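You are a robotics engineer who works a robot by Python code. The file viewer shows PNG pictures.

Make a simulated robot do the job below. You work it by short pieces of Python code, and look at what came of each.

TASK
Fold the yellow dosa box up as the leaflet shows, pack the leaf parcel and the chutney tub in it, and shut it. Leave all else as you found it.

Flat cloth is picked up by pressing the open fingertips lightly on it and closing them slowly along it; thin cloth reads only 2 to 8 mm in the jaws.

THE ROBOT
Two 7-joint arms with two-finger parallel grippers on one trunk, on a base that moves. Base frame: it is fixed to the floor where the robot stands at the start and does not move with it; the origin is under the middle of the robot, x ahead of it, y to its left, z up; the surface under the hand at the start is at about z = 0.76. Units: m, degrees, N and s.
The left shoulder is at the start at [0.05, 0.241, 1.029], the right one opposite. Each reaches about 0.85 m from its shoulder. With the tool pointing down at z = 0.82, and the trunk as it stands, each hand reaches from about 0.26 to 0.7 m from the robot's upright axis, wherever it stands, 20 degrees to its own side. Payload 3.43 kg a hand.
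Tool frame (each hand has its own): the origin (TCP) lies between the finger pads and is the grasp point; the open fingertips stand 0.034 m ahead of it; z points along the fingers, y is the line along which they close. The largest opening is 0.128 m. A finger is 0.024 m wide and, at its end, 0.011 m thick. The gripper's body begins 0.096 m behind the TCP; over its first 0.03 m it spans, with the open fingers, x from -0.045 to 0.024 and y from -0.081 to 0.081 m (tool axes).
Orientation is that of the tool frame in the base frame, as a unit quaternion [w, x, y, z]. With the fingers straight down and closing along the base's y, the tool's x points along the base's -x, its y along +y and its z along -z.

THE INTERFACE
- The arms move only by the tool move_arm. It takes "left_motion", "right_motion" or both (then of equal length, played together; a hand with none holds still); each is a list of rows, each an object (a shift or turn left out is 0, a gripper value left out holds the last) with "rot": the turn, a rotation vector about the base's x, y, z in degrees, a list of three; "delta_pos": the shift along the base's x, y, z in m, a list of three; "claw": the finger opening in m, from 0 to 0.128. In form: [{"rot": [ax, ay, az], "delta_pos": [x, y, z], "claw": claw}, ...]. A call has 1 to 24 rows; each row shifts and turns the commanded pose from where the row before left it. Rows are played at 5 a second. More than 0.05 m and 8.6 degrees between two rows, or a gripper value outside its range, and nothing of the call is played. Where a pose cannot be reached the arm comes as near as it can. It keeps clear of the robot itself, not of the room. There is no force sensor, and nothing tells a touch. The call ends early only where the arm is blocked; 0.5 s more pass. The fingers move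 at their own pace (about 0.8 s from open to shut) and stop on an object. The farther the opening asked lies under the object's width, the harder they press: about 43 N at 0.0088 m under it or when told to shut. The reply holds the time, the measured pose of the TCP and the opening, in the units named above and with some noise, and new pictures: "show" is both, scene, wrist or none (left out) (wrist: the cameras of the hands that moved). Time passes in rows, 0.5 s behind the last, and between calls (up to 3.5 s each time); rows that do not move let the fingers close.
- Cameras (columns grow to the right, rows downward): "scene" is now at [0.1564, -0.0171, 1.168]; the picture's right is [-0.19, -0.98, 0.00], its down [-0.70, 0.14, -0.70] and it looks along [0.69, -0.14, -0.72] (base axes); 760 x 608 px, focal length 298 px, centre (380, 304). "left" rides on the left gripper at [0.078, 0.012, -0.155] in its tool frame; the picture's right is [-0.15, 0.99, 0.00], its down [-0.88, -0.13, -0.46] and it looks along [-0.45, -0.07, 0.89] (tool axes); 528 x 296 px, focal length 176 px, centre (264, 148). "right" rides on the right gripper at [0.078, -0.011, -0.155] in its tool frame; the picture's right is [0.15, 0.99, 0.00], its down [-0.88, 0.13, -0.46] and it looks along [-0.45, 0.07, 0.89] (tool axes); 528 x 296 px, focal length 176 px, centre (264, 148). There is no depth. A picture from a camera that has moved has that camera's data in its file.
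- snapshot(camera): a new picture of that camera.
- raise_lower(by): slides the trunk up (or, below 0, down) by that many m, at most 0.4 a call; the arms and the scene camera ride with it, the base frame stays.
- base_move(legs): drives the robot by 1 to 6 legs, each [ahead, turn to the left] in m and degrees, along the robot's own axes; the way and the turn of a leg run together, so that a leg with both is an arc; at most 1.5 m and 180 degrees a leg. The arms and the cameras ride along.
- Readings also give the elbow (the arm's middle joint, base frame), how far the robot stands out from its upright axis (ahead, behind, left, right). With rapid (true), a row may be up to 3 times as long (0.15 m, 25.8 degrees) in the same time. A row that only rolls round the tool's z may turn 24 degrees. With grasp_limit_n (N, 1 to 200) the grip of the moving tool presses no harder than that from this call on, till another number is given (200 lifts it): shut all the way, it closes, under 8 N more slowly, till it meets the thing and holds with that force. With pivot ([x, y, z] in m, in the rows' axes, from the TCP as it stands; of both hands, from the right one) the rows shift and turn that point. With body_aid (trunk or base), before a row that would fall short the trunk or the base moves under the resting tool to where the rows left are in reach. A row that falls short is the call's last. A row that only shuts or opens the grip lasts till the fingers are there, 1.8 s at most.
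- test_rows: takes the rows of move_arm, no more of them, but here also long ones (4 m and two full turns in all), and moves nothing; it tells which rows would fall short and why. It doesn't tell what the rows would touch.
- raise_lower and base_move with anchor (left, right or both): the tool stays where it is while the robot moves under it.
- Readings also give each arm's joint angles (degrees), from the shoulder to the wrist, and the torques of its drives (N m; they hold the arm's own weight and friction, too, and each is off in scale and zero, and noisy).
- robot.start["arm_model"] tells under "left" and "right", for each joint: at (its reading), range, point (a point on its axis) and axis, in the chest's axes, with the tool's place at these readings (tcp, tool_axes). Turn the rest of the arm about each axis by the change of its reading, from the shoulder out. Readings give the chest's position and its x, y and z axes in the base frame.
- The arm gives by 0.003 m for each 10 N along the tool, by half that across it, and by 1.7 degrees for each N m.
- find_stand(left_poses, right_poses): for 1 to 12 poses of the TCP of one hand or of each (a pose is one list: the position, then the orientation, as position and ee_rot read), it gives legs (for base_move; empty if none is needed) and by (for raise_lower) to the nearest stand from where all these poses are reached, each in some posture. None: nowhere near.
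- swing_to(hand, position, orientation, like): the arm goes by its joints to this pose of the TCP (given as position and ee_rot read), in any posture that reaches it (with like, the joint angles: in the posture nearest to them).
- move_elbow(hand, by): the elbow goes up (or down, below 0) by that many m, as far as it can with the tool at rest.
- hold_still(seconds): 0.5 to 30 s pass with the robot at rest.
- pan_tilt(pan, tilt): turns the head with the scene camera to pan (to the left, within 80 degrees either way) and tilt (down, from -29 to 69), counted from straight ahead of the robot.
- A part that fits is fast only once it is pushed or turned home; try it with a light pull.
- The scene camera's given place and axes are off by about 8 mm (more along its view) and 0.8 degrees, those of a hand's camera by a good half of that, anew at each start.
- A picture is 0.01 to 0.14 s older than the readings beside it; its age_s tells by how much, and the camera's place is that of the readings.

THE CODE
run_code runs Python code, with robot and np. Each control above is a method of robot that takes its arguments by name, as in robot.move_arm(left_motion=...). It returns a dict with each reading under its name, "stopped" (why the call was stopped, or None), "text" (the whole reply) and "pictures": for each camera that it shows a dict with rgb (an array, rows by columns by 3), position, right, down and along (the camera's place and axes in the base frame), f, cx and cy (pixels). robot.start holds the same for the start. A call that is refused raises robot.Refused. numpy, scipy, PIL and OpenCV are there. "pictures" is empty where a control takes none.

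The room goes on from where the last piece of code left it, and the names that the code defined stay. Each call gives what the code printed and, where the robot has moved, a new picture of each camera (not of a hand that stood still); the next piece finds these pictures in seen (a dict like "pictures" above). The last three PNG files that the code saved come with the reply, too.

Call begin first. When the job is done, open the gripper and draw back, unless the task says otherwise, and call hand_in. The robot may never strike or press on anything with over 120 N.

Request:
begin()

```text
The code runs in /workdir/runs/start0.
time_s: 0.0
left_position: [0.434, 0.071, 0.9908]
left_ee_rot: [0.0, -0.001, 1.0, 0.001]
left_opening: 0.128
left_joint angles: [103.8, 19.8, -71.7, 88.5, -76.6, 112.8, -106.5]
left_joint torques: [16.17, 0.34, 4.33, -0.67, 0.02, -0.01, 0.07]
left_elbow: [0.34, 0.3276, 1.1053]
right_position: [0.3663, -0.3519, 0.986]
right_ee_rot: [0.0, 0.001, 1.0, 0.0]
right_opening: 0.1279
right_joint angles: [-12.8, 121.9, 31.1, 109.0, -55.6, 93.3, -147.5]
right_joint torques: [6.76, 7.98, 4.0, -3.05, 0.04, -0.03, 0.04]
right_elbow: [0.1042, -0.5, 1.1907]
trunk travel left (down, up): [-0.2, 0.201]
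robot x, y, heading: [0.0007, 0.0, 0.2]
stands out: [0.48, 0.28, 0.396, 0.573]
chest position: [0.0004, 0.0006, 1.0281]
chest axes: [[1.0, 0.0, 0.0], [0.0, 1.0, 0.0], [0.0, 0.0, 1.0]]
head pan, tilt: [-11.2, 45.7]
at 0 s; pictures: scene, right, left
```

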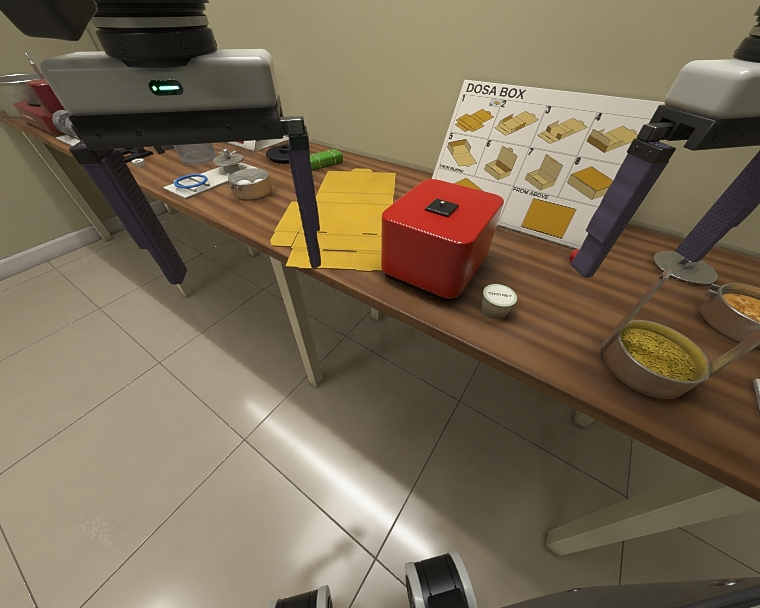

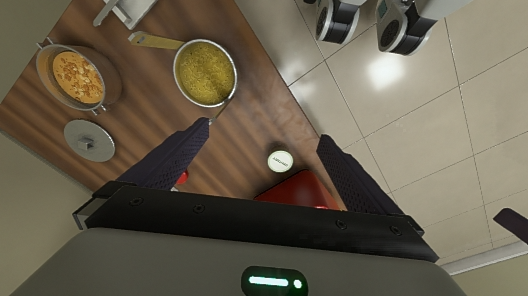

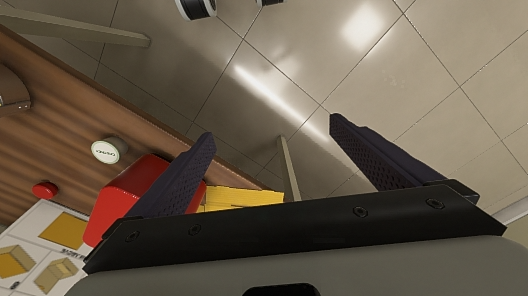

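```python
import numpy as np, cv2
from PIL import Image
s=robot.start
print(s.keys())
print(s['text'])
print(s['arm_model'])
p=s['pictures']['scene']
print({k:v for k,v in p.items() if k!='rgb'})
im=Image.fromarray(p['rgb'])
im.crop((420,60,680,260)).resize((1300,1000),Image.LANCZOS).save('a.png')
im.crop((240,120,540,330)).resize((1200,840),Image.LANCZOS).save('b.png')
```

```text
dict_keys(['stopped', 'text', 'time_s', 'left_position', 'left_ee_rot', 'left_opening', 'left_joint angles', 'left_joint torques', 'left_elbow', 'right_position', 'right_ee_rot', 'right_opening', 'right_joint angles', 'right_joint torques', 'right_elbow', 'trunk travel left (down, up)', 'robot x, y, heading', 'stands out', 'chest position', 'chest axes', 'head pan, tilt', 'pictures', 'arm_model'])
time_s: 0.0
left_position: [0.434, 0.071, 0.9908]
left_ee_rot: [0.0, -0.001, 1.0, 0.001]
left_opening: 0.128
left_joint angles: [103.8, 19.8, -71.7, 88.5, -76.6, 112.8, -106.5]
left_joint torques: [16.17, 0.34, 4.33, -0.67, 0.02, -0.01, 0.07]
left_elbow: [0.34, 0.3276, 1.1053]
right_position: [0.3663, -0.3519, 0.986]
right_ee_rot: [0.0, 0.001, 1.0, 0.0]
right_opening: 0.1279
right_joint angles: [-12.8, 121.9, 31.1, 109.0, -55.6, 93.3, -147.5]
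right_joint torques: [6.76, 7.98, 4.0, -3.05, 0.04, -0.03, 0.04]
right_elbow: [0.1042, -0.5, 1.1907]
trunk travel left (down, up): [-0.2, 0.201]
robot x, y, heading: [0.0007, 0.0, 0.2]
stands out: [0.48, 0.28, 0.396, 0.573]
chest position: [0.0004, 0.0006, 1.0281]
chest axes: [[1.0, 0.0, 0.0], [0.0, 1.0, 0.0], [0.0, 0.0, 1.0]]
head pan, tilt: [-11.2, 45.7]
{'left': {'at': [103.76, 19.8, -71.69, 88.46, -76.6, 112.8, -106.5], 'range': [[-66.0, 170.0], [-23.0, 147.0], [-147.0, 147.0], [2.0, 144.0], [-164.0, 164.0], [-115.0, 115.0], [-172.0, 172.0]], 'point': [[0.05, 0.1768, 0.0], [0.05, 0.2412, 0.0], [0.135, 0.2727, 0.0208], [0.338, 0.3283, 0.077], [0.3814, 0.2507, 0.1185], [0.4348, 0.0704, 0.1976], [0.4348, 0.0704, 0.1426]], 'axis': [[0.0, -1.0, 0.0], [-0.2379, 0.0, 0.9713], [-0.9139, -0.3388, -0.2239], [0.3293, -0.2956, -0.8968], [-0.2622, 0.8838, -0.3876], [0.9587, 0.2843, -0.0002], [0.0002, 0.0, 1.0]], 'slides': [False, False, False, False, False, False, False], 'tcp': [0.4348, 0.0704, -0.0384], 'tool_axes': [[-1.0, -0.0003, 0.0002], [-0.0003, 1.0, 0.0], [-0.0002, 0.0, -1.0]]}, 'right': {'at': [-12.78, 121.87, 31.13, 109.05, -55.59, 93.3, -147.51], 'range': [[-66.0, 170.0], [-23.0, 147.0], [-147.0, 147.0], [2.0, 144.0], [-164.0, 164.0], [-115.0, 115.0], [-172.0, 172.0]], 'point': [[0.05, -0.1767, 0.0], [0.05, -0.2411, 0.0], [0.0609, -0.3201, 0.0479], [0.1049, -0.499, 0.1644], [0.194, -0.4619, 0.1812], [0.366, -0.3527, 0.193], [0.366, -0.3527, 0.138]], 'axis': [[0.0, -1.0, 0.0], [-0.9752, 0.0, 0.2213], [0.1168, -0.8493, 0.5149], [-0.3433, 0.4519, 0.8233], [0.8428, 0.5351, 0.0577], [-0.536, 0.8442, -0.0005], [0.0004, -0.0003, -1.0]], 'slides': [False, False, False, False, False, False, False], 'tcp': [0.3661, -0.3528, -0.043], 'tool_axes': [[-1.0, 0.0013, -0.0004], [0.0013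, 1.0, -0.0003], [0.0004, -0.0003, -1.0]]}}
{'position': array([ 0.1564, -0.0171,  1.168 ]), 'right': array([-0.1942, -0.981 ,  0.    ]), 'down': array([-0.7022,  0.139 , -0.6983]), 'along': array([ 0.685 , -0.1356, -0.7158]), 'f': 297.9, 'cx': 380.0, 'cy': 304.0, 'age_s': 0.098}
at 0 s; pictures: a.png, b.png
```

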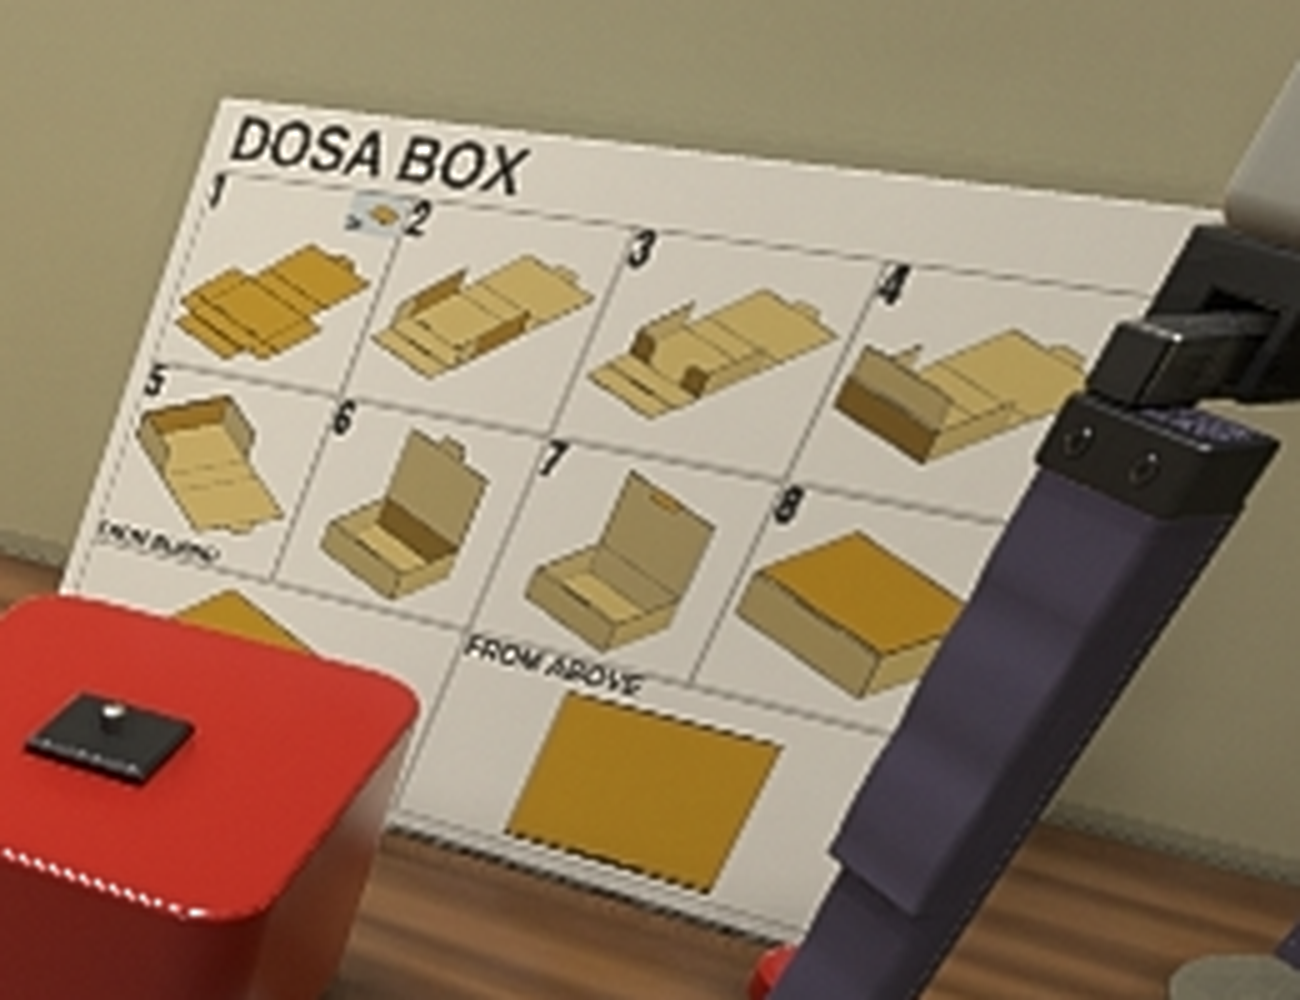

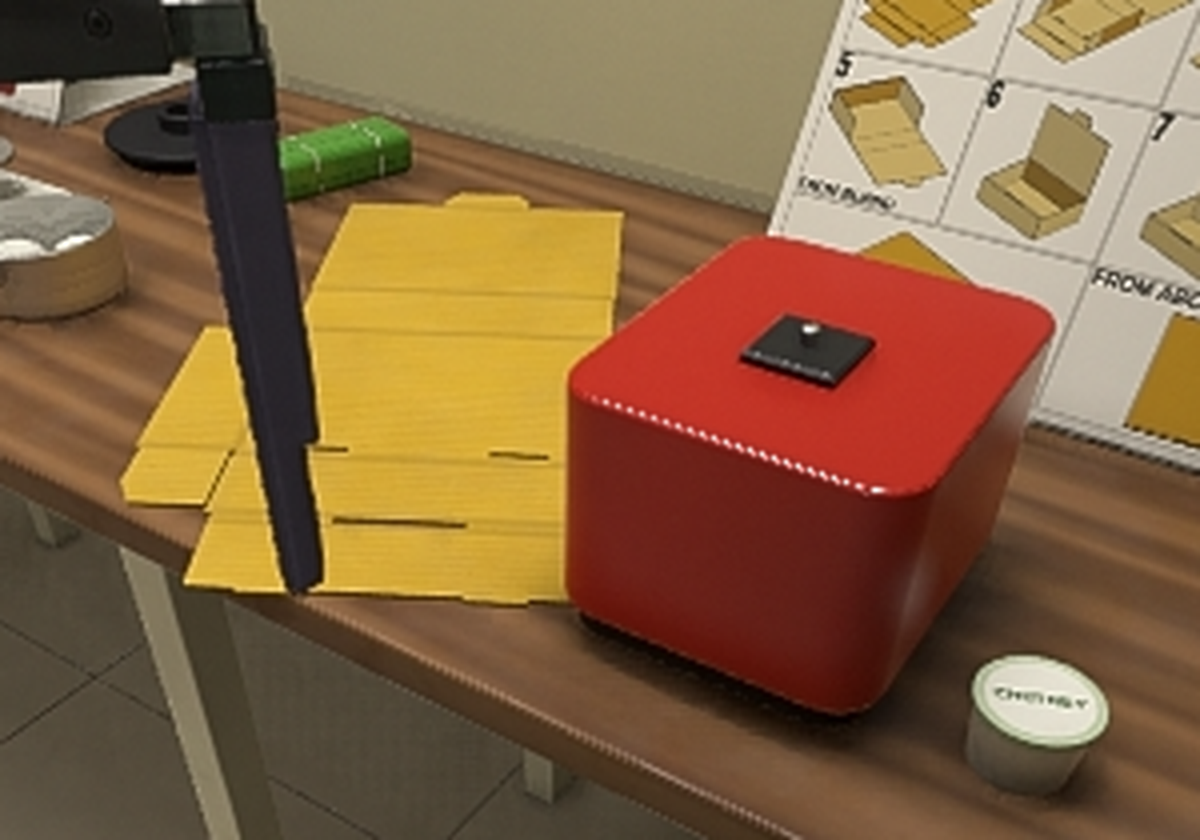

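```python
from scipy.spatial.transform import Rotation as Rot
def ray(p,u,v):
    d=np.array(p['along'])+np.array(p['right'])*(u-p['cx'])/p['f']+np.array(p['down'])*(v-p['cy'])/p['f']
    return np.array(p['position']),d/np.linalg.norm(d)
def onz(p,u,v,z=0.76):
    o,d=ray(p,u,v); return o+d*(z-o[2])/d[2]
def proj(p,X):
    X=np.asarray(X,float)-np.array(p['position'])
    z=X@np.array(p['along'])
    return np.stack([p['cx']+p['f']*(X@np.array(p['right']))/z,p['cy']+p['f']*(X@np.array(p['down']))/z],-1)
np.set_printoptions(precision=4,suppress=True)
for n,(u,v) in dict(e1=(200,215),e2=(430,319),e3=(759,489),b1=(287,265),b2=(380,270),b3=(396,173),b4=(328,171),parcel=(325,162),tub=(497,312),red1=(452,299),red2=(384,274),wall1=(430,172),wall2=(750,252),leaf1=(498,226),leaf2=(578,248)).items():
    print(n,onz(p,u,v))
```

```text
e1 [0.9706 0.3172 0.76  ]
e2 [ 0.4916 -0.1764  0.76  ]
e3 [ 0.1571 -0.4776  0.76  ]
b1 [0.7037 0.0825 0.76  ]
b2 [ 0.6472 -0.1143  0.76  ]
b3 [ 1.138  -0.2661  0.76  ]
b4 [ 1.1989 -0.0438  0.76  ]
parcel [ 1.281  -0.0392  0.76  ]
tub [ 0.484  -0.3043  0.76  ]
red1 [ 0.533  -0.2344  0.76  ]
red2 [ 0.6324 -0.12    0.76  ]
wall1 [ 1.1238 -0.3804  0.76  ]
wall2 [ 0.5455 -0.964   0.76  ]
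leaf1 [ 0.7627 -0.4462  0.76  ]
leaf2 [ 0.6366 -0.5851  0.76  ]
at 0 s; pictures: none, as the robot has not moved
```

```python
r=robot.raise_lower(by=0.15); print(r['text'])
pics=[]
for pan,tilt in [(35,40),(-60,40),(0,65)]:
    r=robot.pan_tilt(pan=pan,tilt=tilt); pics.append(r['pictures']['scene'])
for i,q in enumerate(pics): Image.fromarray(q['rgb']).save(f'p{i}.png')
print(r['text'])
```

```text
time_s: 2.4
left_position: [0.4359, 0.071, 1.1402]
left_ee_rot: [0.0, -0.002, 1.0, 0.001]
left_opening: 0.128
left_joint angles: [103.6, 19.9, -71.7, 88.6, -76.7, 112.7, -106.4]
left_joint torques: [16.69, -0.26, 4.36, -0.85, 0.08, 0.03, 0.0]
left_elbow: [0.34, 0.3288, 1.2572]
right_position: [0.3657, -0.353, 1.1338]
right_ee_rot: [0.0, 0.001, 1.0, 0.0]
right_opening: 0.1279
right_joint angles: [-12.9, 121.7, 31.2, 109.2, -55.8, 93.2, -147.4]
right_joint torques: [7.25, 8.46, 4.23, -3.23, 0.14, 0.06, 0.0]
right_elbow: [0.1069, -0.5019, 1.344]
trunk travel left (down, up): [-0.35, 0.051]
robot x, y, heading: [0.0007, 0.0, 0.2]
stands out: [0.48, 0.28, 0.396, 0.573]
chest position: [-0.0002, -0.0, 1.1782]
chest axes: [[1.0, 0.0, -0.0001], [0.0, 1.0, 0.0], [0.0001, 0.0, 1.0]]
head pan, tilt: [-11.2, 45.7]
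time_s: 7.8
left_position: [0.4352, 0.0709, 1.1405]
left_ee_rot: [0.0, -0.001, 1.0, 0.001]
left_opening: 0.128
left_joint angles: [103.7, 19.8, -71.7, 88.6, -76.7, 112.8, -106.4]
left_joint torques: [16.6, 0.21, 4.32, -0.83, -0.02, 0.01, 0.06]
left_elbow: [0.3369, 0.3288, 1.2542]
right_position: [0.3644, -0.3526, 1.1347]
right_ee_rot: [0.0, 0.001, 1.0, 0.0]
right_opening: 0.1279
right_joint angles: [-12.9, 121.7, 31.2, 109.1, -55.7, 93.3, -147.4]
right_joint torques: [6.73, 7.97, 3.97, -2.98, 0.04, -0.02, 0.04]
right_elbow: [0.1033, -0.4982, 1.3453]
trunk travel left (down, up): [-0.35, 0.051]
robot x, y, heading: [0.0007, 0.0, 0.2]
stands out: [0.48, 0.28, 0.396, 0.573]
chest position: [-0.0003, -0.0, 1.1783]
chest axes: [[1.0, 0.0, 0.0], [0.0, 1.0, 0.0], [0.0, 0.0, 1.0]]
head pan, tilt: [0.0, 64.9]
at 8 s; pictures: scene, right, left, p0.png, p1.png, p2.png
```

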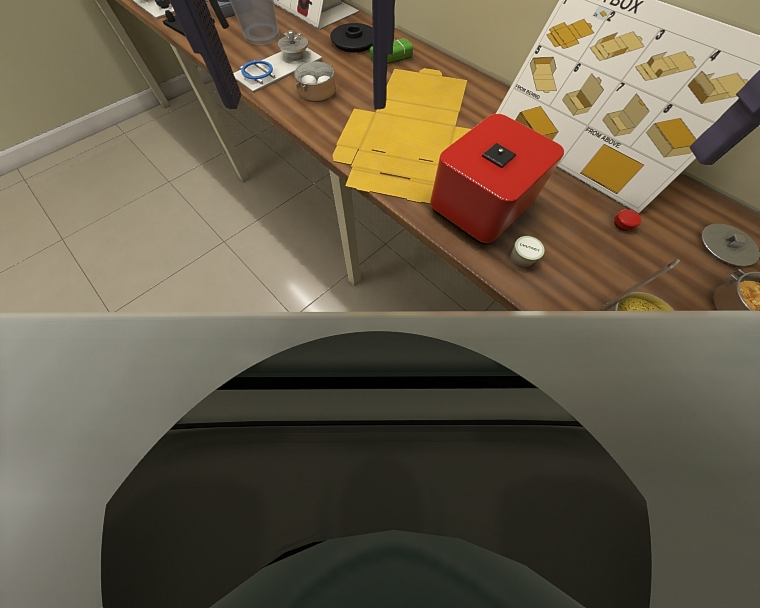

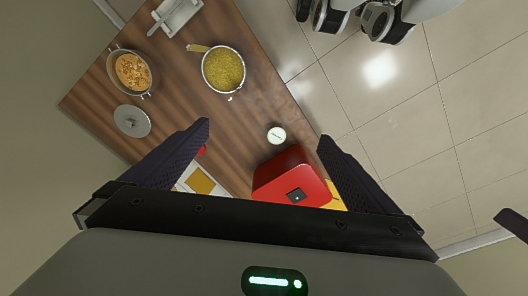

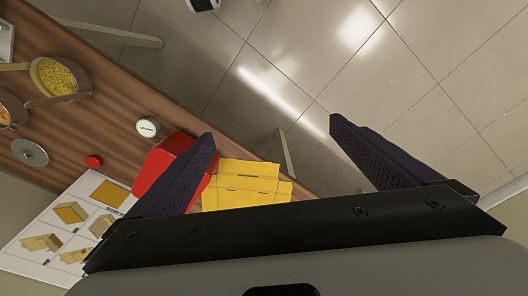

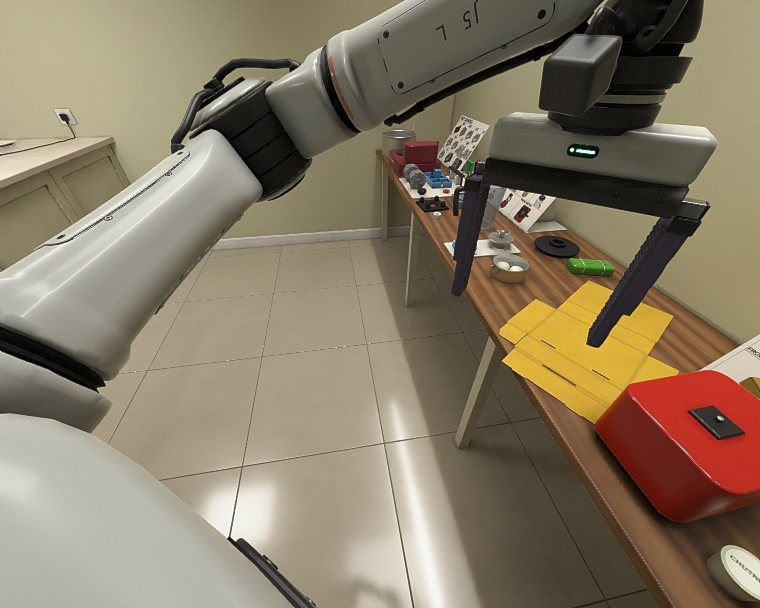

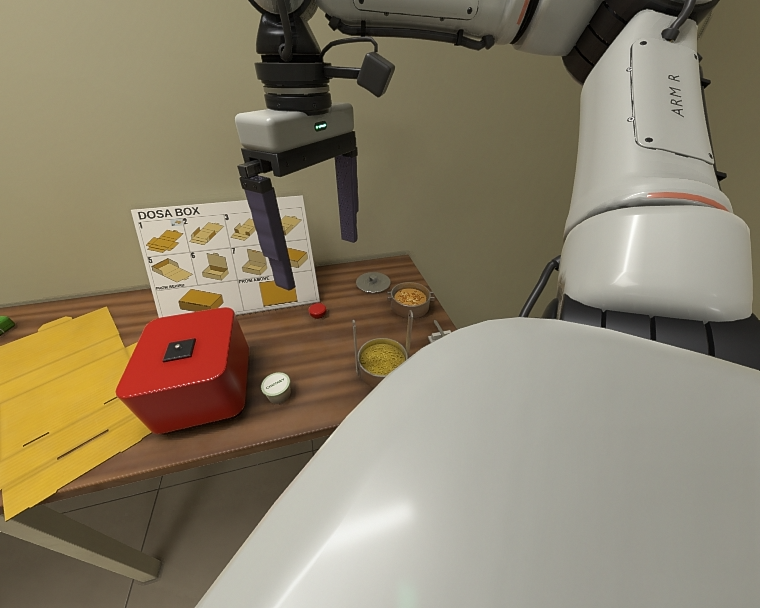

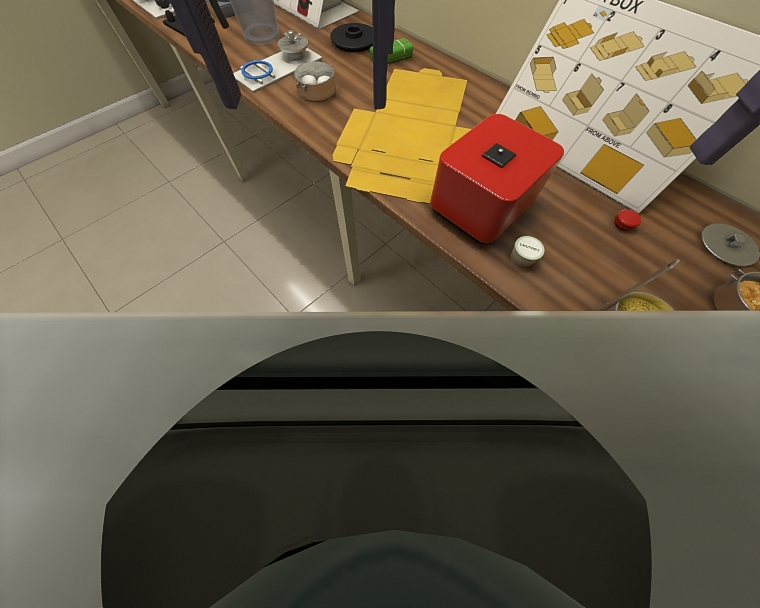

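```python
import time
TH=np.radians(-45.7)
RT=Rot.from_euler('z',TH).as_matrix()   # table frame -> base
def T2B(x): return RT@np.asarray(x,float)
def B2T(x): return RT.T@np.asarray(x,float)
def q2R(q): return Rot.from_quat([q[1],q[2],q[3],q[0]]).as_matrix()
def R2q(R):
    x,y,z,w=Rot.from_matrix(R).as_quat(); return [float(w),float(x),float(y),float(z)]
last=r
def tri(obs):
    A=np.zeros((3,3));b=np.zeros(3)
    for p,u,v in obs:
        o,d=ray(p,u,v);M=np.eye(3)-np.outer(d,d);A+=M;b+=M@o
    X=np.linalg.solve(A,b)
    return X,[np.round(proj(p,X)-[u,v],1) for p,u,v in obs]
p0=robot.start['pictures']['scene']
for n,o in dict(tl=[(p0,464,80),(pics[1],131,210)],blank1=[(p0,287,265),(pics[2],346,186),(pics[0],502,361)],blank3=[(p0,396,173),(pics[2],467,80),(pics[0],673,316),(pics[1],107,307)],redtop=[(p0,442,202),(pics[2],501,150),(pics[0],719,418),(pics[1],177,345)],leg=[(p0,315,386),(pics[2],353,285),(pics[0],464,447)]).items():
    X,e=tri(o); print(n,X,B2T(X),e)
for n,(u,v) in dict(bl=(160,322),br=(319,302)).items(): print(n,B2T(onz(pics[1],u,v)))
```

```text
tl [ 1.0189 -0.3993  1.0273] [0.9974 0.4503 1.0273] [array([-0.8, -0.6]), array([1.4, 0.3])]
blank1 [0.6729 0.0773 0.7838] [0.4146 0.5355 0.7838] [array([-0.3, -0.3]), array([0.6, 0.5]), array([-0.4, -0.3])]
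blank3 [ 1.0947 -0.2533  0.7823] [0.9458 0.6065 0.7823] [array([-0.5, -1.3]), array([-0.1,  0. ]), array([-1.3, -0.2]), array([2.5, 0.2])]
redtop [ 0.6079 -0.2148  0.9283] [0.5783 0.285  0.9283] [array([ 0.4, -1.9]), array([-0.3,  0.1]), array([-2.6, -1.4]), array([2.5, 0.5])]
leg [0.6697 0.0928 0.3182] [0.4013 0.5441 0.3182] [array([-0.4, -3.7]), array([ 2.1, -0.2]), array([-3.9,  2.1])]
bl [0.872  0.4679 0.76  ]
br [0.8504 0.0331 0.76  ]
at 8 s; pictures: none, as the robot has not moved
```

```python
robot.pan_tilt(pan=0,tilt=42)
r=robot.base_move(legs=[[0,44.1],[0.55,0],[0,-90]]); print(r['text']); last=r
```

```text
time_s: 18.0
left_position: [0.7431, 0.1257, 1.1407]
left_ee_rot: [0.001, 0.387, 0.922, 0.001]
left_opening: 0.128
left_joint angles: [103.7, 19.8, -71.7, 88.5, -76.7, 112.8, -106.5]
left_joint torques: [16.03, 0.61, 4.53, -0.85, 0.13, 0.05, -0.02]
left_elbow: [0.8576, 0.3756, 1.2584]
right_position: [0.3904, -0.1206, 1.1351]
right_ee_rot: [0.001, 0.388, 0.922, -0.001]
right_opening: 0.1279
right_joint angles: [-12.8, 121.7, 31.2, 109.1, -55.7, 93.3, -147.4]
right_joint torques: [6.36, 8.48, 3.98, -3.11, 0.05, 0.01, 0.03]
right_elbow: [0.1036, -0.0339, 1.3445]
trunk travel left (down, up): [-0.351, 0.051]
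robot x, y, heading: [0.388, 0.3889, -45.5]
stands out: [0.48, 0.28, 0.395, 0.574]
chest position: [0.3871, 0.3885, 1.179]
chest axes: [[0.7002, -0.7139, 0.0001], [0.7139, 0.7002, 0.0001], [-0.0001, 0.0, 1.0]]
head pan, tilt: [0.0, 42.1]
at 18 s; pictures: scene, right, left
```

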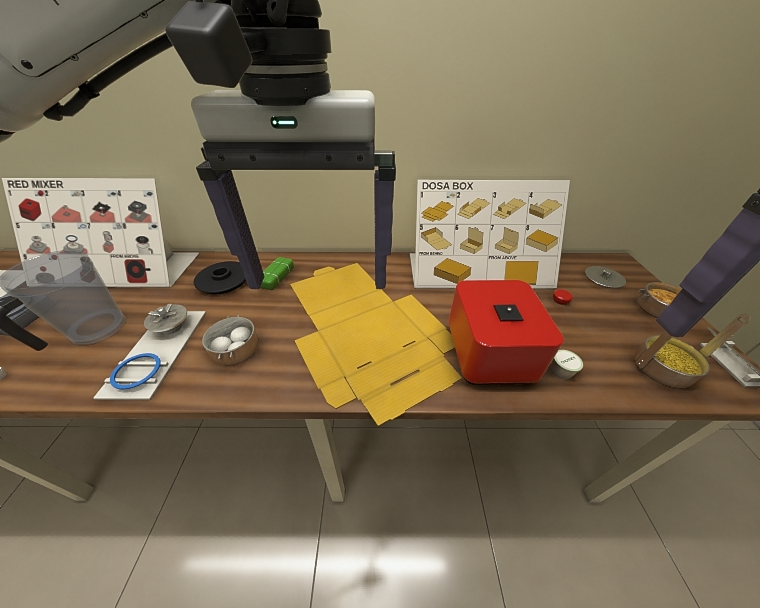

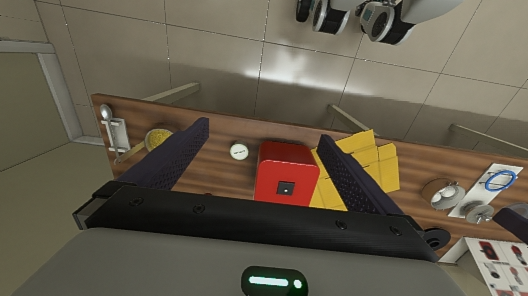

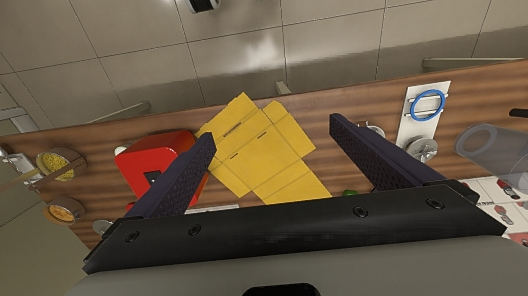

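```python
TH=np.radians(-45.6)
RT=Rot.from_euler('z',TH).as_matrix(); O=np.array([0.388,0.389,0])
def W2B(x): return np.asarray(x,float)@RT.T+O
def B2W(x): return (np.asarray(x,float)-O)@RT
def cw(p):
    # camera dict in the working frame
    q=dict(p); q['position']=B2W(p['position'])
    for k in('right','down','along'): q[k]=np.asarray(p[k])@RT
    return q
def meas(h,r=None):
    r=r or last
    return B2W(r[h+'_position']),RT.T@q2R(r[h+'_ee_rot'])
def Rx(a): return Rot.from_euler('x',a,degrees=True).as_matrix()
def Ry(a): return Rot.from_euler('y',a,degrees=True).as_matrix()
def Rz(a): return Rot.from_euler('z',a,degrees=True).as_matrix()
RD=np.diag([-1.,1,-1])
def frame(z,y):
    z=np.asarray(z,float);z/=np.linalg.norm(z);y=np.asarray(y,float);y=y-z*(y@z);y/=np.linalg.norm(y)
    return np.stack([np.cross(y,z),y,z],1)
cmd={h:meas(h) for h in('left','right')}
def resync(*hs):
    for h in hs or ('left','right'): cmd[h]=meas(h)
def snap(c):
    global last
    r=robot.snapshot(camera=c); return cw(r['pictures'][c])
S=cw(last['pictures']['scene'])
P=[cw(q) for q in pics]; P0=cw(p0)
for n,o in dict(tl=[(P0,464,80),(P[1],131,210),(S,418,180)],tr=[(P[1],304,195),(S,570,180)],br=[(P[1],319,302),(P[2],642,210)],b1=[(P0,287,265),(P[2],346,186),(P[0],502,361),(S,379,424)],b3=[(P0,396,173),(P[2],467,80),(P[0],673,316),(P[1],107,307),(S,358,263)],tub=[(P0,500,294),(P[2],529,247),(P[1],275,383),(S,567,360)]).items():
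    X,e=tri(o); print(n,X,e)
print(cmd)
```

```text
tl [ 0.9963 -0.1047  1.0295] [array([-0.6, -1. ]), array([1.4, 0.6]), array([-0.1,  0. ])]
tr [ 1.0028 -0.5255  1.0277] [array([0. , 0.2]), array([ 0. , -0.1])]
br [ 0.7614 -0.5175  0.8378] [array([-0.5, -0.4]), array([-0.1,  0.8])]
b1 [ 0.4329 -0.0001  0.7679] [array([0.4, 0.6]), array([0.7, 0.1]), array([-0.7, -1.3]), array([0.4, 0.1])]
b3 [0.9771 0.0702 0.7686] [array([-0.6, -0.5]), array([-0.2, -0.2]), array([-1.8, -1. ]), array([ 2.9, -0.5]), array([0.4, 0.3])]
tub [ 0.5597 -0.4066  0.8036] [array([-2.1, -0.1]), array([-0.5, -0. ]), array([ 1.5, -0.8]), array([ 0.5, -0.4])]
{'left': (array([0.4366, 0.0695, 1.1407]), array([[-1.    , -0.0011,  0.0011],
       [-0.0011,  1.    ,  0.0026],
       [-0.0011,  0.0026, -1.    ]])), 'right': (array([ 0.3658, -0.3548,  1.1351]), array([[-1.    ,  0.0008,  0.0026],
       [ 0.0008,  1.    , -0.0011],
       [-0.0026, -0.0011, -1.    ]]))}
at 18 s; pictures: none, as the robot has not moved
```

```python
def upd(r):
    global last
    last=r
    if r.get('stopped'): print('STOPPED:',r['stopped'])
    return r
r=upd(robot.base_move(legs=[[0.13,0]])); resync()
print(r['robot x, y, heading'],r['stands out'])
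def rows_for(h,wps,step=0.03,astep=7.0,start=None):
    """wps: list of (pos,R,claw); returns list of (pos,R,claw) samples"""
    p,R=start or cmd[h]; out=[]
    for w in wps:
        p1=p if w[0] is None else np.asarray(w[0],float); R1=R if w[1] is None else w[1]; c=w[2] if len(w)>2 else None
        rv=Rot.from_matrix(R1@R.T).as_rotvec()
        n=int(max(1,np.ceil(np.linalg.norm(p1-p)/step-1e-6),np.ceil(np.degrees(np.linalg.norm(rv))/astep-1e-6)))
        for i in range(1,n+1): out.append((p+(p1-p)*i/n,Rot.from_rotvec(rv*i/n).as_matrix()@R,c))
        p,R=p1,R1
    return out
def to_rows(start,samples):
    p,R=start; rows=[]
    for p1,R1,c in samples:
        d={'delta_pos':[float(x) for x in RT@(p1-p)],'rot':[float(x) for x in RT@Rot.from_matrix(R1@R.T).as_rotvec(degrees=True)]}
        if c is not None: d['claw']=float(c)
        rows.append(d); p,R=p1,R1
    return rows
def report(hs=('left','right')):
    for h in hs:
        p,R=meas(h); e=Rot.from_matrix(R@cmd[h][1].T).as_rotvec(degrees=True)
        print(h,'pos',p,'err mm',np.round((p-cmd[h][0])*1000,1),'rot err',np.round(e,1),'open',last[h+'_opening'],'q',last[h+'_joint angles'])
def play(L=None,R=None,quiet=False,**kw):
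    sm={h:list(s) for h,s in(('left',L),('right',R)) if s}
    n=max(len(s) for s in sm.values())
    for s in sm.values():
        while len(s)<n: s.append((s[-1][0],s[-1][1],None))
    ok=True
    for i in range(0,n,24):
        a={h+'_motion':to_rows(cmd[h],s[i:i+24]) for h,s in sm.items()}
        r=upd(robot.move_arm(**a,**kw))
        for h,s in sm.items(): cmd[h]=s[i:i+24][-1][:2]
        if r['stopped']:
            print(r['text']); report(sm.keys()); resync(*sm.keys()); ok=False; break
    if ok and not quiet: report(sm.keys())
    return ok
def go(h,*wps,step=0.03,astep=7.0,**kw):
    s=rows_for(h,wps,step,astep)
    return play(**{'L' if h=='left' else 'R':s},**kw)
def test(h,*wps,start=None):
    s=rows_for(h,wps,10,1000)
    r=robot.test_rows(**{h+'_motion':to_rows(cmd[h],s)}); print(r['text']); return r
Rv=Ry(-50)@RD
test('right',([0.6,-0.35,1.15],RD),([0.75,-0.3,1.12],Rv),([0.89,-0.22,1.0],Rv),([0.89,-0.42,1.0],Rv))
```

```text
[0.4748, 0.2952, -45.9] [0.48, 0.28, 0.395, 0.573]
right hand would fall short: row 3, 4 (row 3: joint 1, 2 at its end (1 is at the shoulder); short by 0.058 m and 0.0 degrees; another posture of the arm reaches the last pose; with body_aid the robot looks for a place from which the rows are in reach)
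at 20 s; pictures: scene, right, left
```

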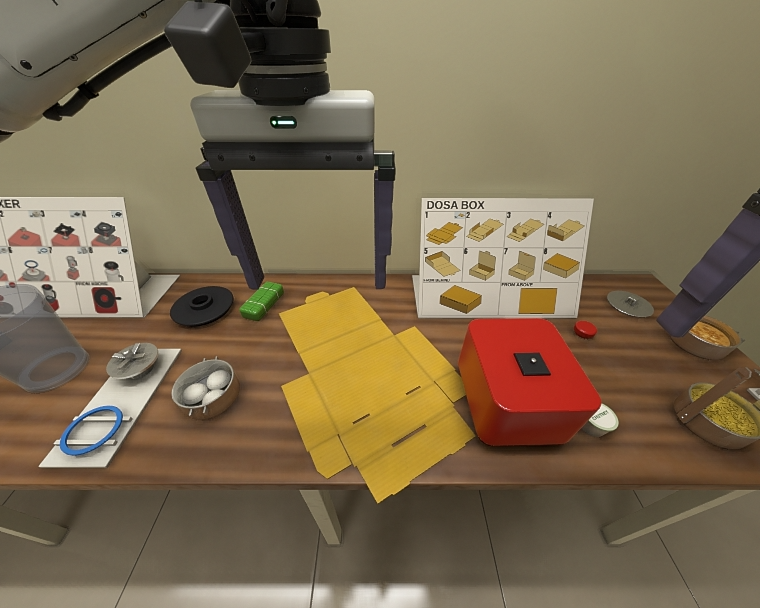

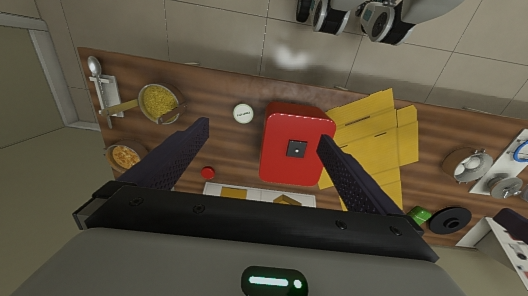

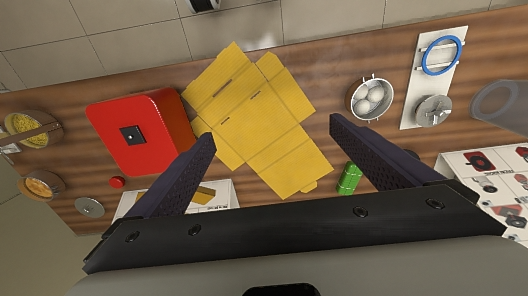

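```python
from scipy.optimize import least_squares
AM=robot.start['arm_model']
def fk_chest(h,q):
    m=AM[h]; Rc=np.eye(3); t=np.zeros(3); pts=[]
    for i in range(7):
        a=np.array(m['axis'][i],float); a/=np.linalg.norm(a); pt=np.array(m['point'][i],float)
        pts.append(Rc@pt+t)
        th=np.radians(q[i]-m['at'][i]); K=np.array([[0,-a[2],a[1]],[a[2],0,-a[0]],[-a[1],a[0],0]])
        Ri=np.eye(3)+np.sin(th)*K+(1-np.cos(th))*K@K
        t=t+Rc@(pt-Ri@pt); Rc=Rc@Ri
    return Rc@np.array(m['tcp'])+t, Rc@np.array(m['tool_axes']).T, np.array(pts)
def chest():
    return B2W(last['chest position']), RT.T@np.array(last['chest axes']).T
def fk(h,q,ch=None):
    c,C=ch or chest(); p,R,pts=fk_chest(h,q); return C@p+c,C@R,pts@C.T+c
for h in('left','right'):
    p,R,pts=fk(h,last[h+'_joint angles']); print(p,meas(h)[0],np.abs(R-meas(h)[1]).max())
print(chest())
def ik(h,p,R,q0,ch=None,w=0.0):
    rg=np.array(AM[h]['range']); mid=rg.mean(1); half=(rg[:,1]-rg[:,0])/2; ch=ch or chest()
    def f(q):
        p1,R1,_=fk(h,q,ch)
        return np.r_[(p1-p)*1000,Rot.from_matrix(R1@R.T).as_rotvec(degrees=True)*3,w*((q-mid)/half)**3,0.002*(q-q0)]
    s=least_squares(f,np.clip(q0,rg[:,0]+1,rg[:,1]-1),bounds=(rg[:,0],rg[:,1]),max_nfev=60)
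    return s.x,np.linalg.norm(s.fun[:6]),np.min(np.minimum(s.x-rg[:,0],rg[:,1]-s.x))
def iks(h,p,R,n=12,ch=None,show=True):
    rg=np.array(AM[h]['range']); rng=np.random.default_rng(0); out=[]
    for i in range(n):
        q,e,m=ik(h,np.asarray(p,float),R,rng.uniform(rg[:,0],rg[:,1]),ch,w=1.0)
        if e<1 and not any(np.abs(q-o[0]).max()<15 for o in out): out.append((q,m))
    out.sort(key=lambda o:-o[1])
    if show:
        for q,m in out: print(np.round(q),'margin',round(m),'elbow',fk(h,q,ch)[2][3].round(2))
    return out
t=time.time()
iks('right',[0.89,-0.3,1.0],Rv); print(time.time()-t)
print(); iks('right',[0.6,-0.2,0.9],RD); print(); _=iks('left',[0.6,0.2,0.9],RD)
```

```text
[0.5634 0.0684 1.1391] [0.5635 0.0671 1.1397] 0.003745138947174113
[ 0.4936 -0.3552  1.1354] [ 0.4931 -0.3552  1.1357] 0.0017238992645901294
(array([ 0.1284, -0.0014,  1.1789]), array([[ 1.    ,  0.0016,  0.0006],
       [-0.0016,  1.    ,  0.    ],
       [-0.0006,  0.    ,  1.    ]]))
[ 71.  34. -58.  65.  44. -56.  29.] margin 57 elbow [ 0.43 -0.4   1.1 ]
[ 58.  22. -25.  65.  26. -66.  13.] margin 45 elbow [ 0.43 -0.35  1.04]
[  98.   37. -111.   65.   68.  -37.   47.] margin 36 elbow [ 0.44 -0.41  1.21]
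[  86.   38.  -87.   65. -122.   46. -140.] margin 32 elbow [ 0.43 -0.42  1.16]
[106. -20. 127.  65. -69. -36. -68.] margin 3 elbow [ 0.47 -0.15  1.25]
2.220632553100586

[  83.   43.  -88.   99.  -96.   88. -124.] margin 27 elbow [ 0.42 -0.44  1.15]
[ 82.  43. -87.  99.  84. -88.  56.] margin 27 elbow [ 0.42 -0.44  1.15]

[  87.   43.  -94.   99.  -93.   84. -124.] margin 31 elbow [0.42 0.44 1.17]
[ 80.  43. -85.  99.  83. -90.  56.] margin 25 elbow [0.42 0.44 1.14]
at 20 s; pictures: none, as the robot has not moved
```

```python
def swing(h,p,R,like=None):
    a=dict(hand=h,position=[float(x) for x in W2B(p)],orientation=R2q(RT@R))
    if like is not None: a['like']=[float(x) for x in like]
    upd(robot.swing_to(**a)); cmd[h]=(np.asarray(p,float),R); report([h])
q,e,m=ik('right',np.array([0.68,-0.36,1.13]),Rv,np.array([86,38,-87,65,-122,46,-140.]),w=1); print(q,e,m)
swing('right',[0.68,-0.36,1.13],Rv,q)
test('right',([0.87,-0.22,1.02],Rv),([0.87,-0.42,1.02],Rv))
```

```text
[  98.9549   75.5532  -80.0108  116.0308 -113.1223   68.0081 -135.9552] 0.0019074172602982175 27.969224829882094
right pos [ 0.681  -0.3594  1.131 ] err mm [1.  0.6 1. ] rot err [-0.  -0.2 -0.1] open 0.1279 q [90.1, 75.4, -71.8, 116.6, -115.3, 68.6, -136.0]
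every row is in reach
at 24 s; pictures: scene, right
```

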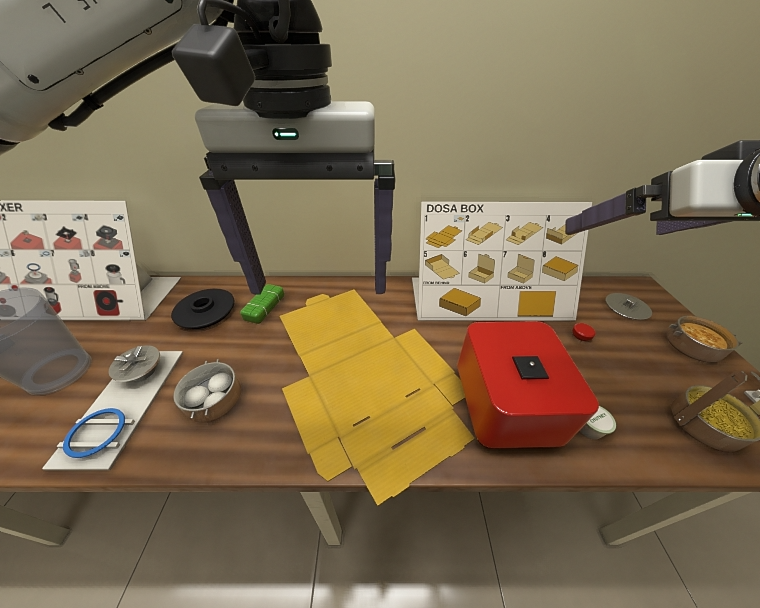

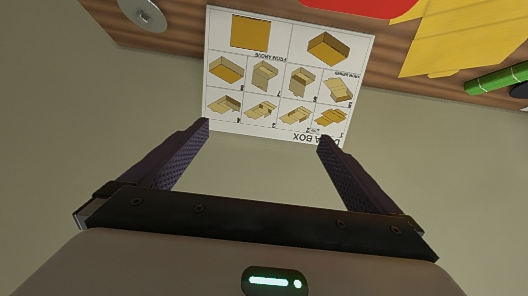

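```python
def rect(p,o,ex,ey,w,h,res):
    # orthographic view of a plane: origin o (top-left), ex right, ey down, size w x h (m), res m/px
    U,V=np.meshgrid(np.arange(int(w/res))*res,np.arange(int(h/res))*res)
    X=np.asarray(o)+U[...,None]*np.asarray(ex)+V[...,None]*np.asarray(ey)
    uv=proj(p,X).astype(np.float32)
    return cv2.remap(p['rgb'],uv[...,0],uv[...,1],cv2.INTER_CUBIC)
def multi(c,n=4):
    ps=[snap(c) for i in range(n)]
    q=dict(ps[-1]); q['rgb']=np.mean([p['rgb'].astype(float) for p in ps],0).round().astype(np.uint8)
    for k in('position','right','down','along'): q[k]=np.mean([p[k] for p in ps],0)
    return q
def save(a,n): Image.fromarray(a).save(n)
ey=np.array([-0.14,0,-0.26]);ey/=np.linalg.norm(ey)
LF=[]
for y in(-0.42,-0.22):
    go('right',([0.885,y,1.0],Rv))
    LF.append(multi('right'))
save(rect(LF[1],[0.998,-0.09,1.03],[0,-1,0],ey,0.25,0.3,0.00022),'a.png')
save(rect(LF[0],[0.998,-0.29,1.03],[0,-1,0],ey,0.25,0.3,0.00022),'b.png')
```

```text
right pos [ 0.8832 -0.4191  0.9989] err mm [-1.8  0.9 -1.1] rot err [0.2 0.1 0.1] open 0.1279 q [80.4, 46.0, -76.3, 57.3, -110.7, 43.0, -164.9]
right pos [ 0.8863 -0.2196  0.9996] err mm [ 1.3  0.4 -0.4] rot err [ 0.  -0.1 -0.1] open 0.1279 q [82.2, 30.4, -80.9, 68.0, -133.0, 54.0, -131.9]
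at 28 s; pictures: scene, right, a.png, b.png
```

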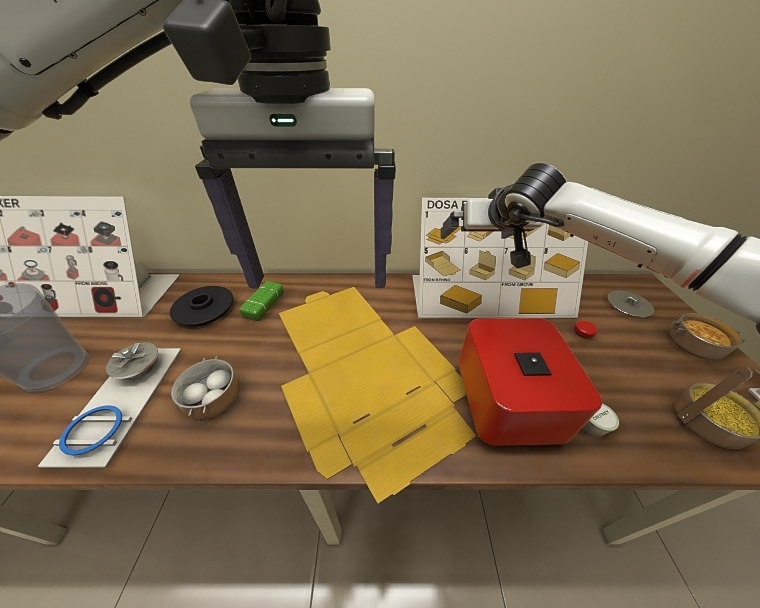

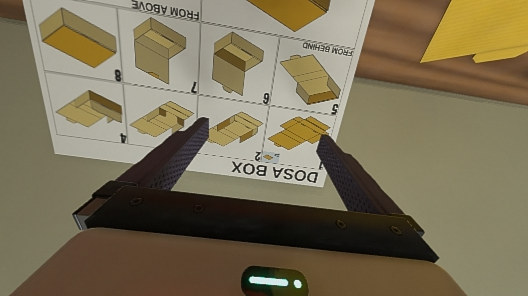

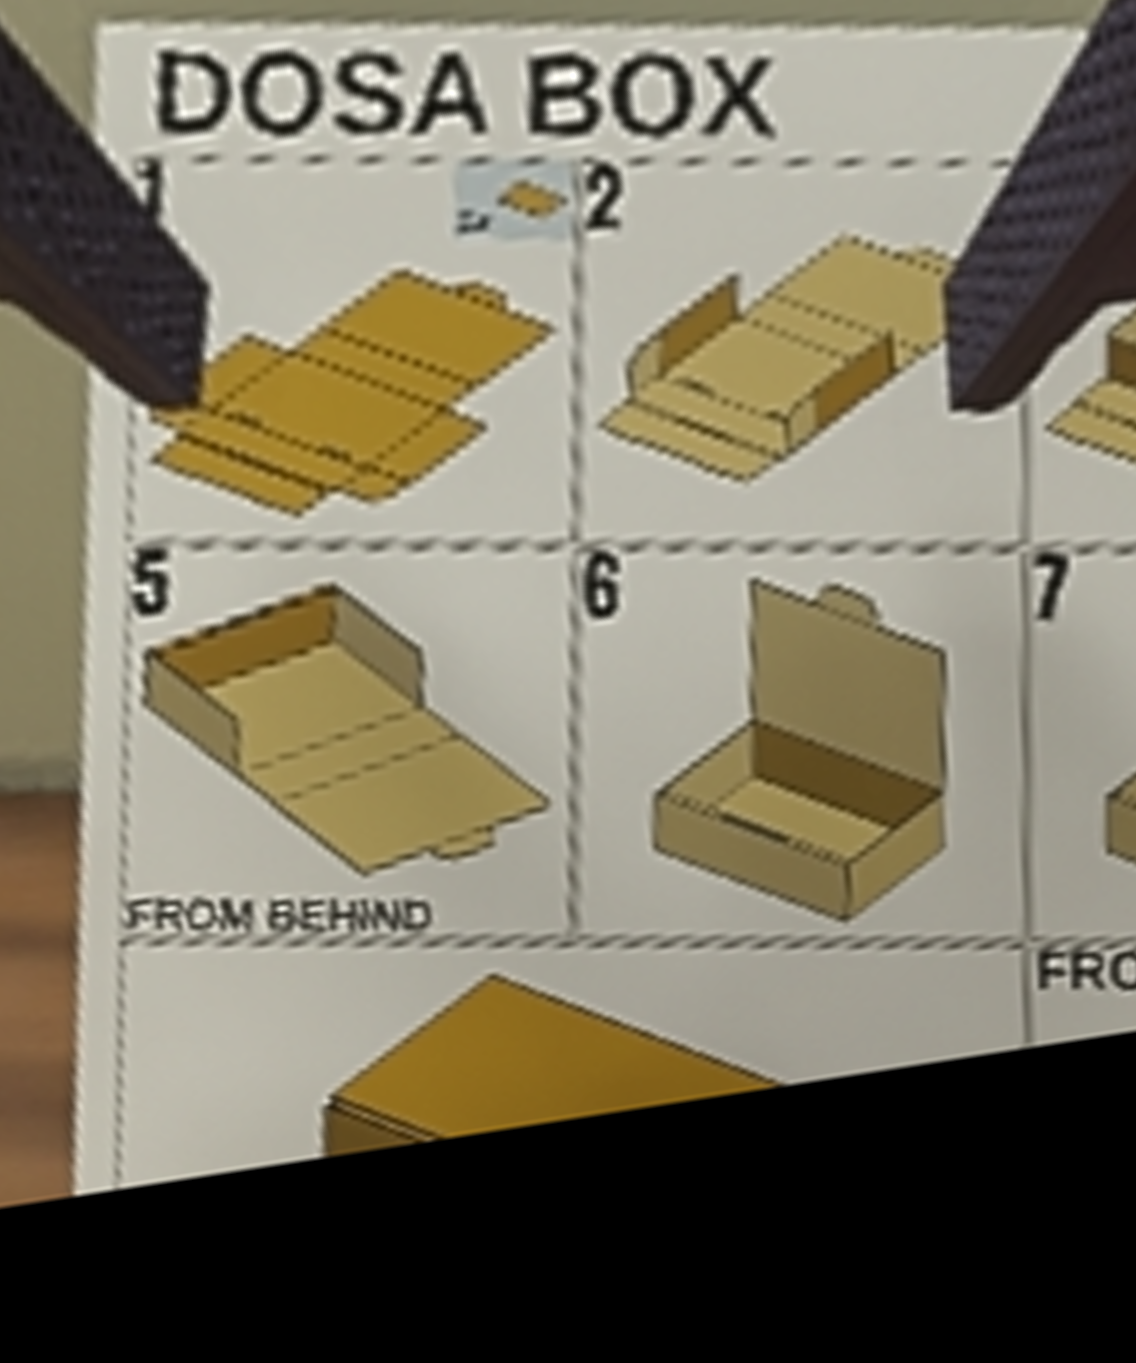

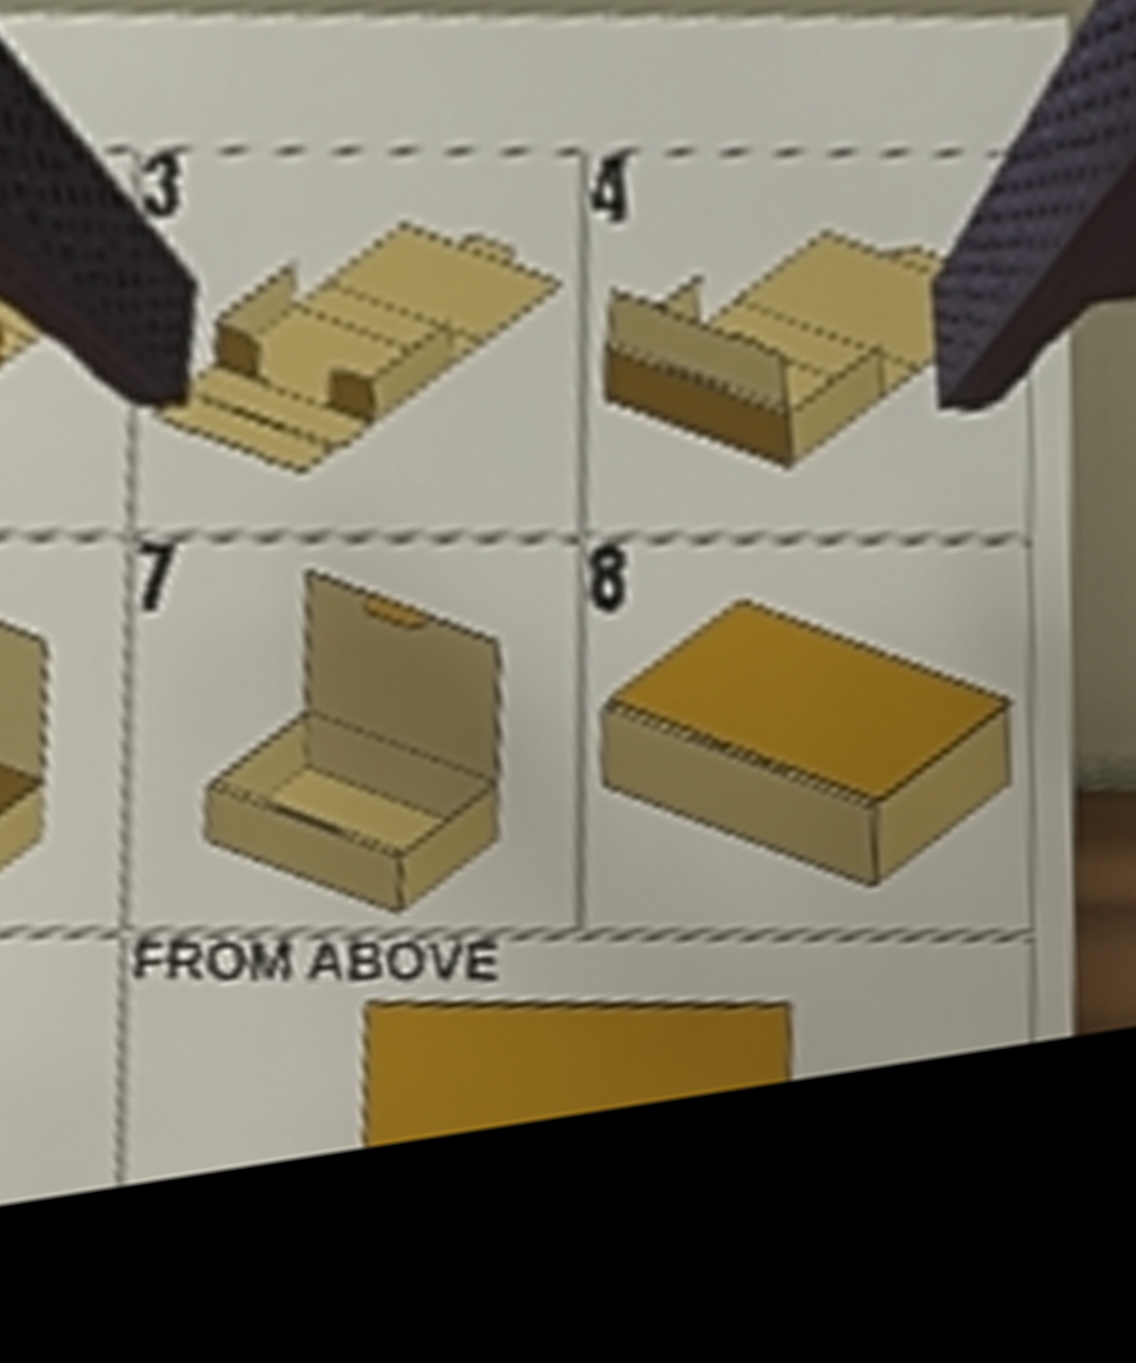

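```python
Rv2=Ry(-25)@RD
go('right',([0.85,-0.24,1.0],Rv),([0.84,-0.24,0.95],Rv2))
LF.append(multi('right'))
save(rect(LF[2],[0.998,-0.09,1.03]+ey*0.16,[0,-1,0],ey,0.42,0.15,0.0003),'a.png')
go('right',([0.8,-0.24,1.05],Rv2),([0.62,-0.33,1.1],RD))
go('left',([0.64,0.03,1.0],RD))
B1=multi('left')
def top(p,x0,x1,y0,y1,z=0.767,res=0.0005,grid=0.05):
    # top view: image up = +X, left = +Y
    a=rect(p,[x1,y1,z],[0,-1,0],[-1,0,0],y1-y0,x1-x0,res).copy()
    if grid:
        for x in np.arange(np.ceil(x0/grid)*grid,x1,grid):
            v=int(round((x1-x)/res)); cv2.putText(a,'%.2f'%x,(2,v-2),0,0.45,(255,255,255),1)
            for y in np.arange(np.ceil(y0/grid)*grid,y1,grid):
                u=int(round((y1-y)/res)); cv2.drawMarker(a,(u,v),(0,255,255),cv2.MARKER_CROSS,7,1)
        for y in np.arange(np.ceil(y0/grid)*grid,y1,grid):
            u=int(round((y1-y)/res)); cv2.putText(a,'%.2f'%y,(u-15,12),0,0.45,(255,255,255),1)
    return a
save(top(B1,0.4,1.02,-0.25,0.3),'b.png')
```

```text
right pos [ 0.8396 -0.24    0.9491] err mm [-0.4  0.  -0.9] rot err [ 0.2  0.1 -0. ] open 0.1279 q [84.2, 25.5, -80.2, 53.3, -110.1, 70.5, -151.2]
right pos [ 0.6207 -0.3312  1.1011] err mm [ 0.7 -1.2  1.1] rot err [ 0.1 -0.3 -0.1] open 0.1279 q [104.9, 52.2, -83.7, 85.1, -82.1, 108.6, -145.3]
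left pos [0.6399 0.0316 1.0003] err mm [-0.1  1.6  0.3] rot err [ 0.  -0.  -0.2] open 0.128 q [97.5, 12.6, -90.5, 74.7, -83.2, 93.1, -117.8]
at 34 s; pictures: scene, right, left, a.png, b.png
```

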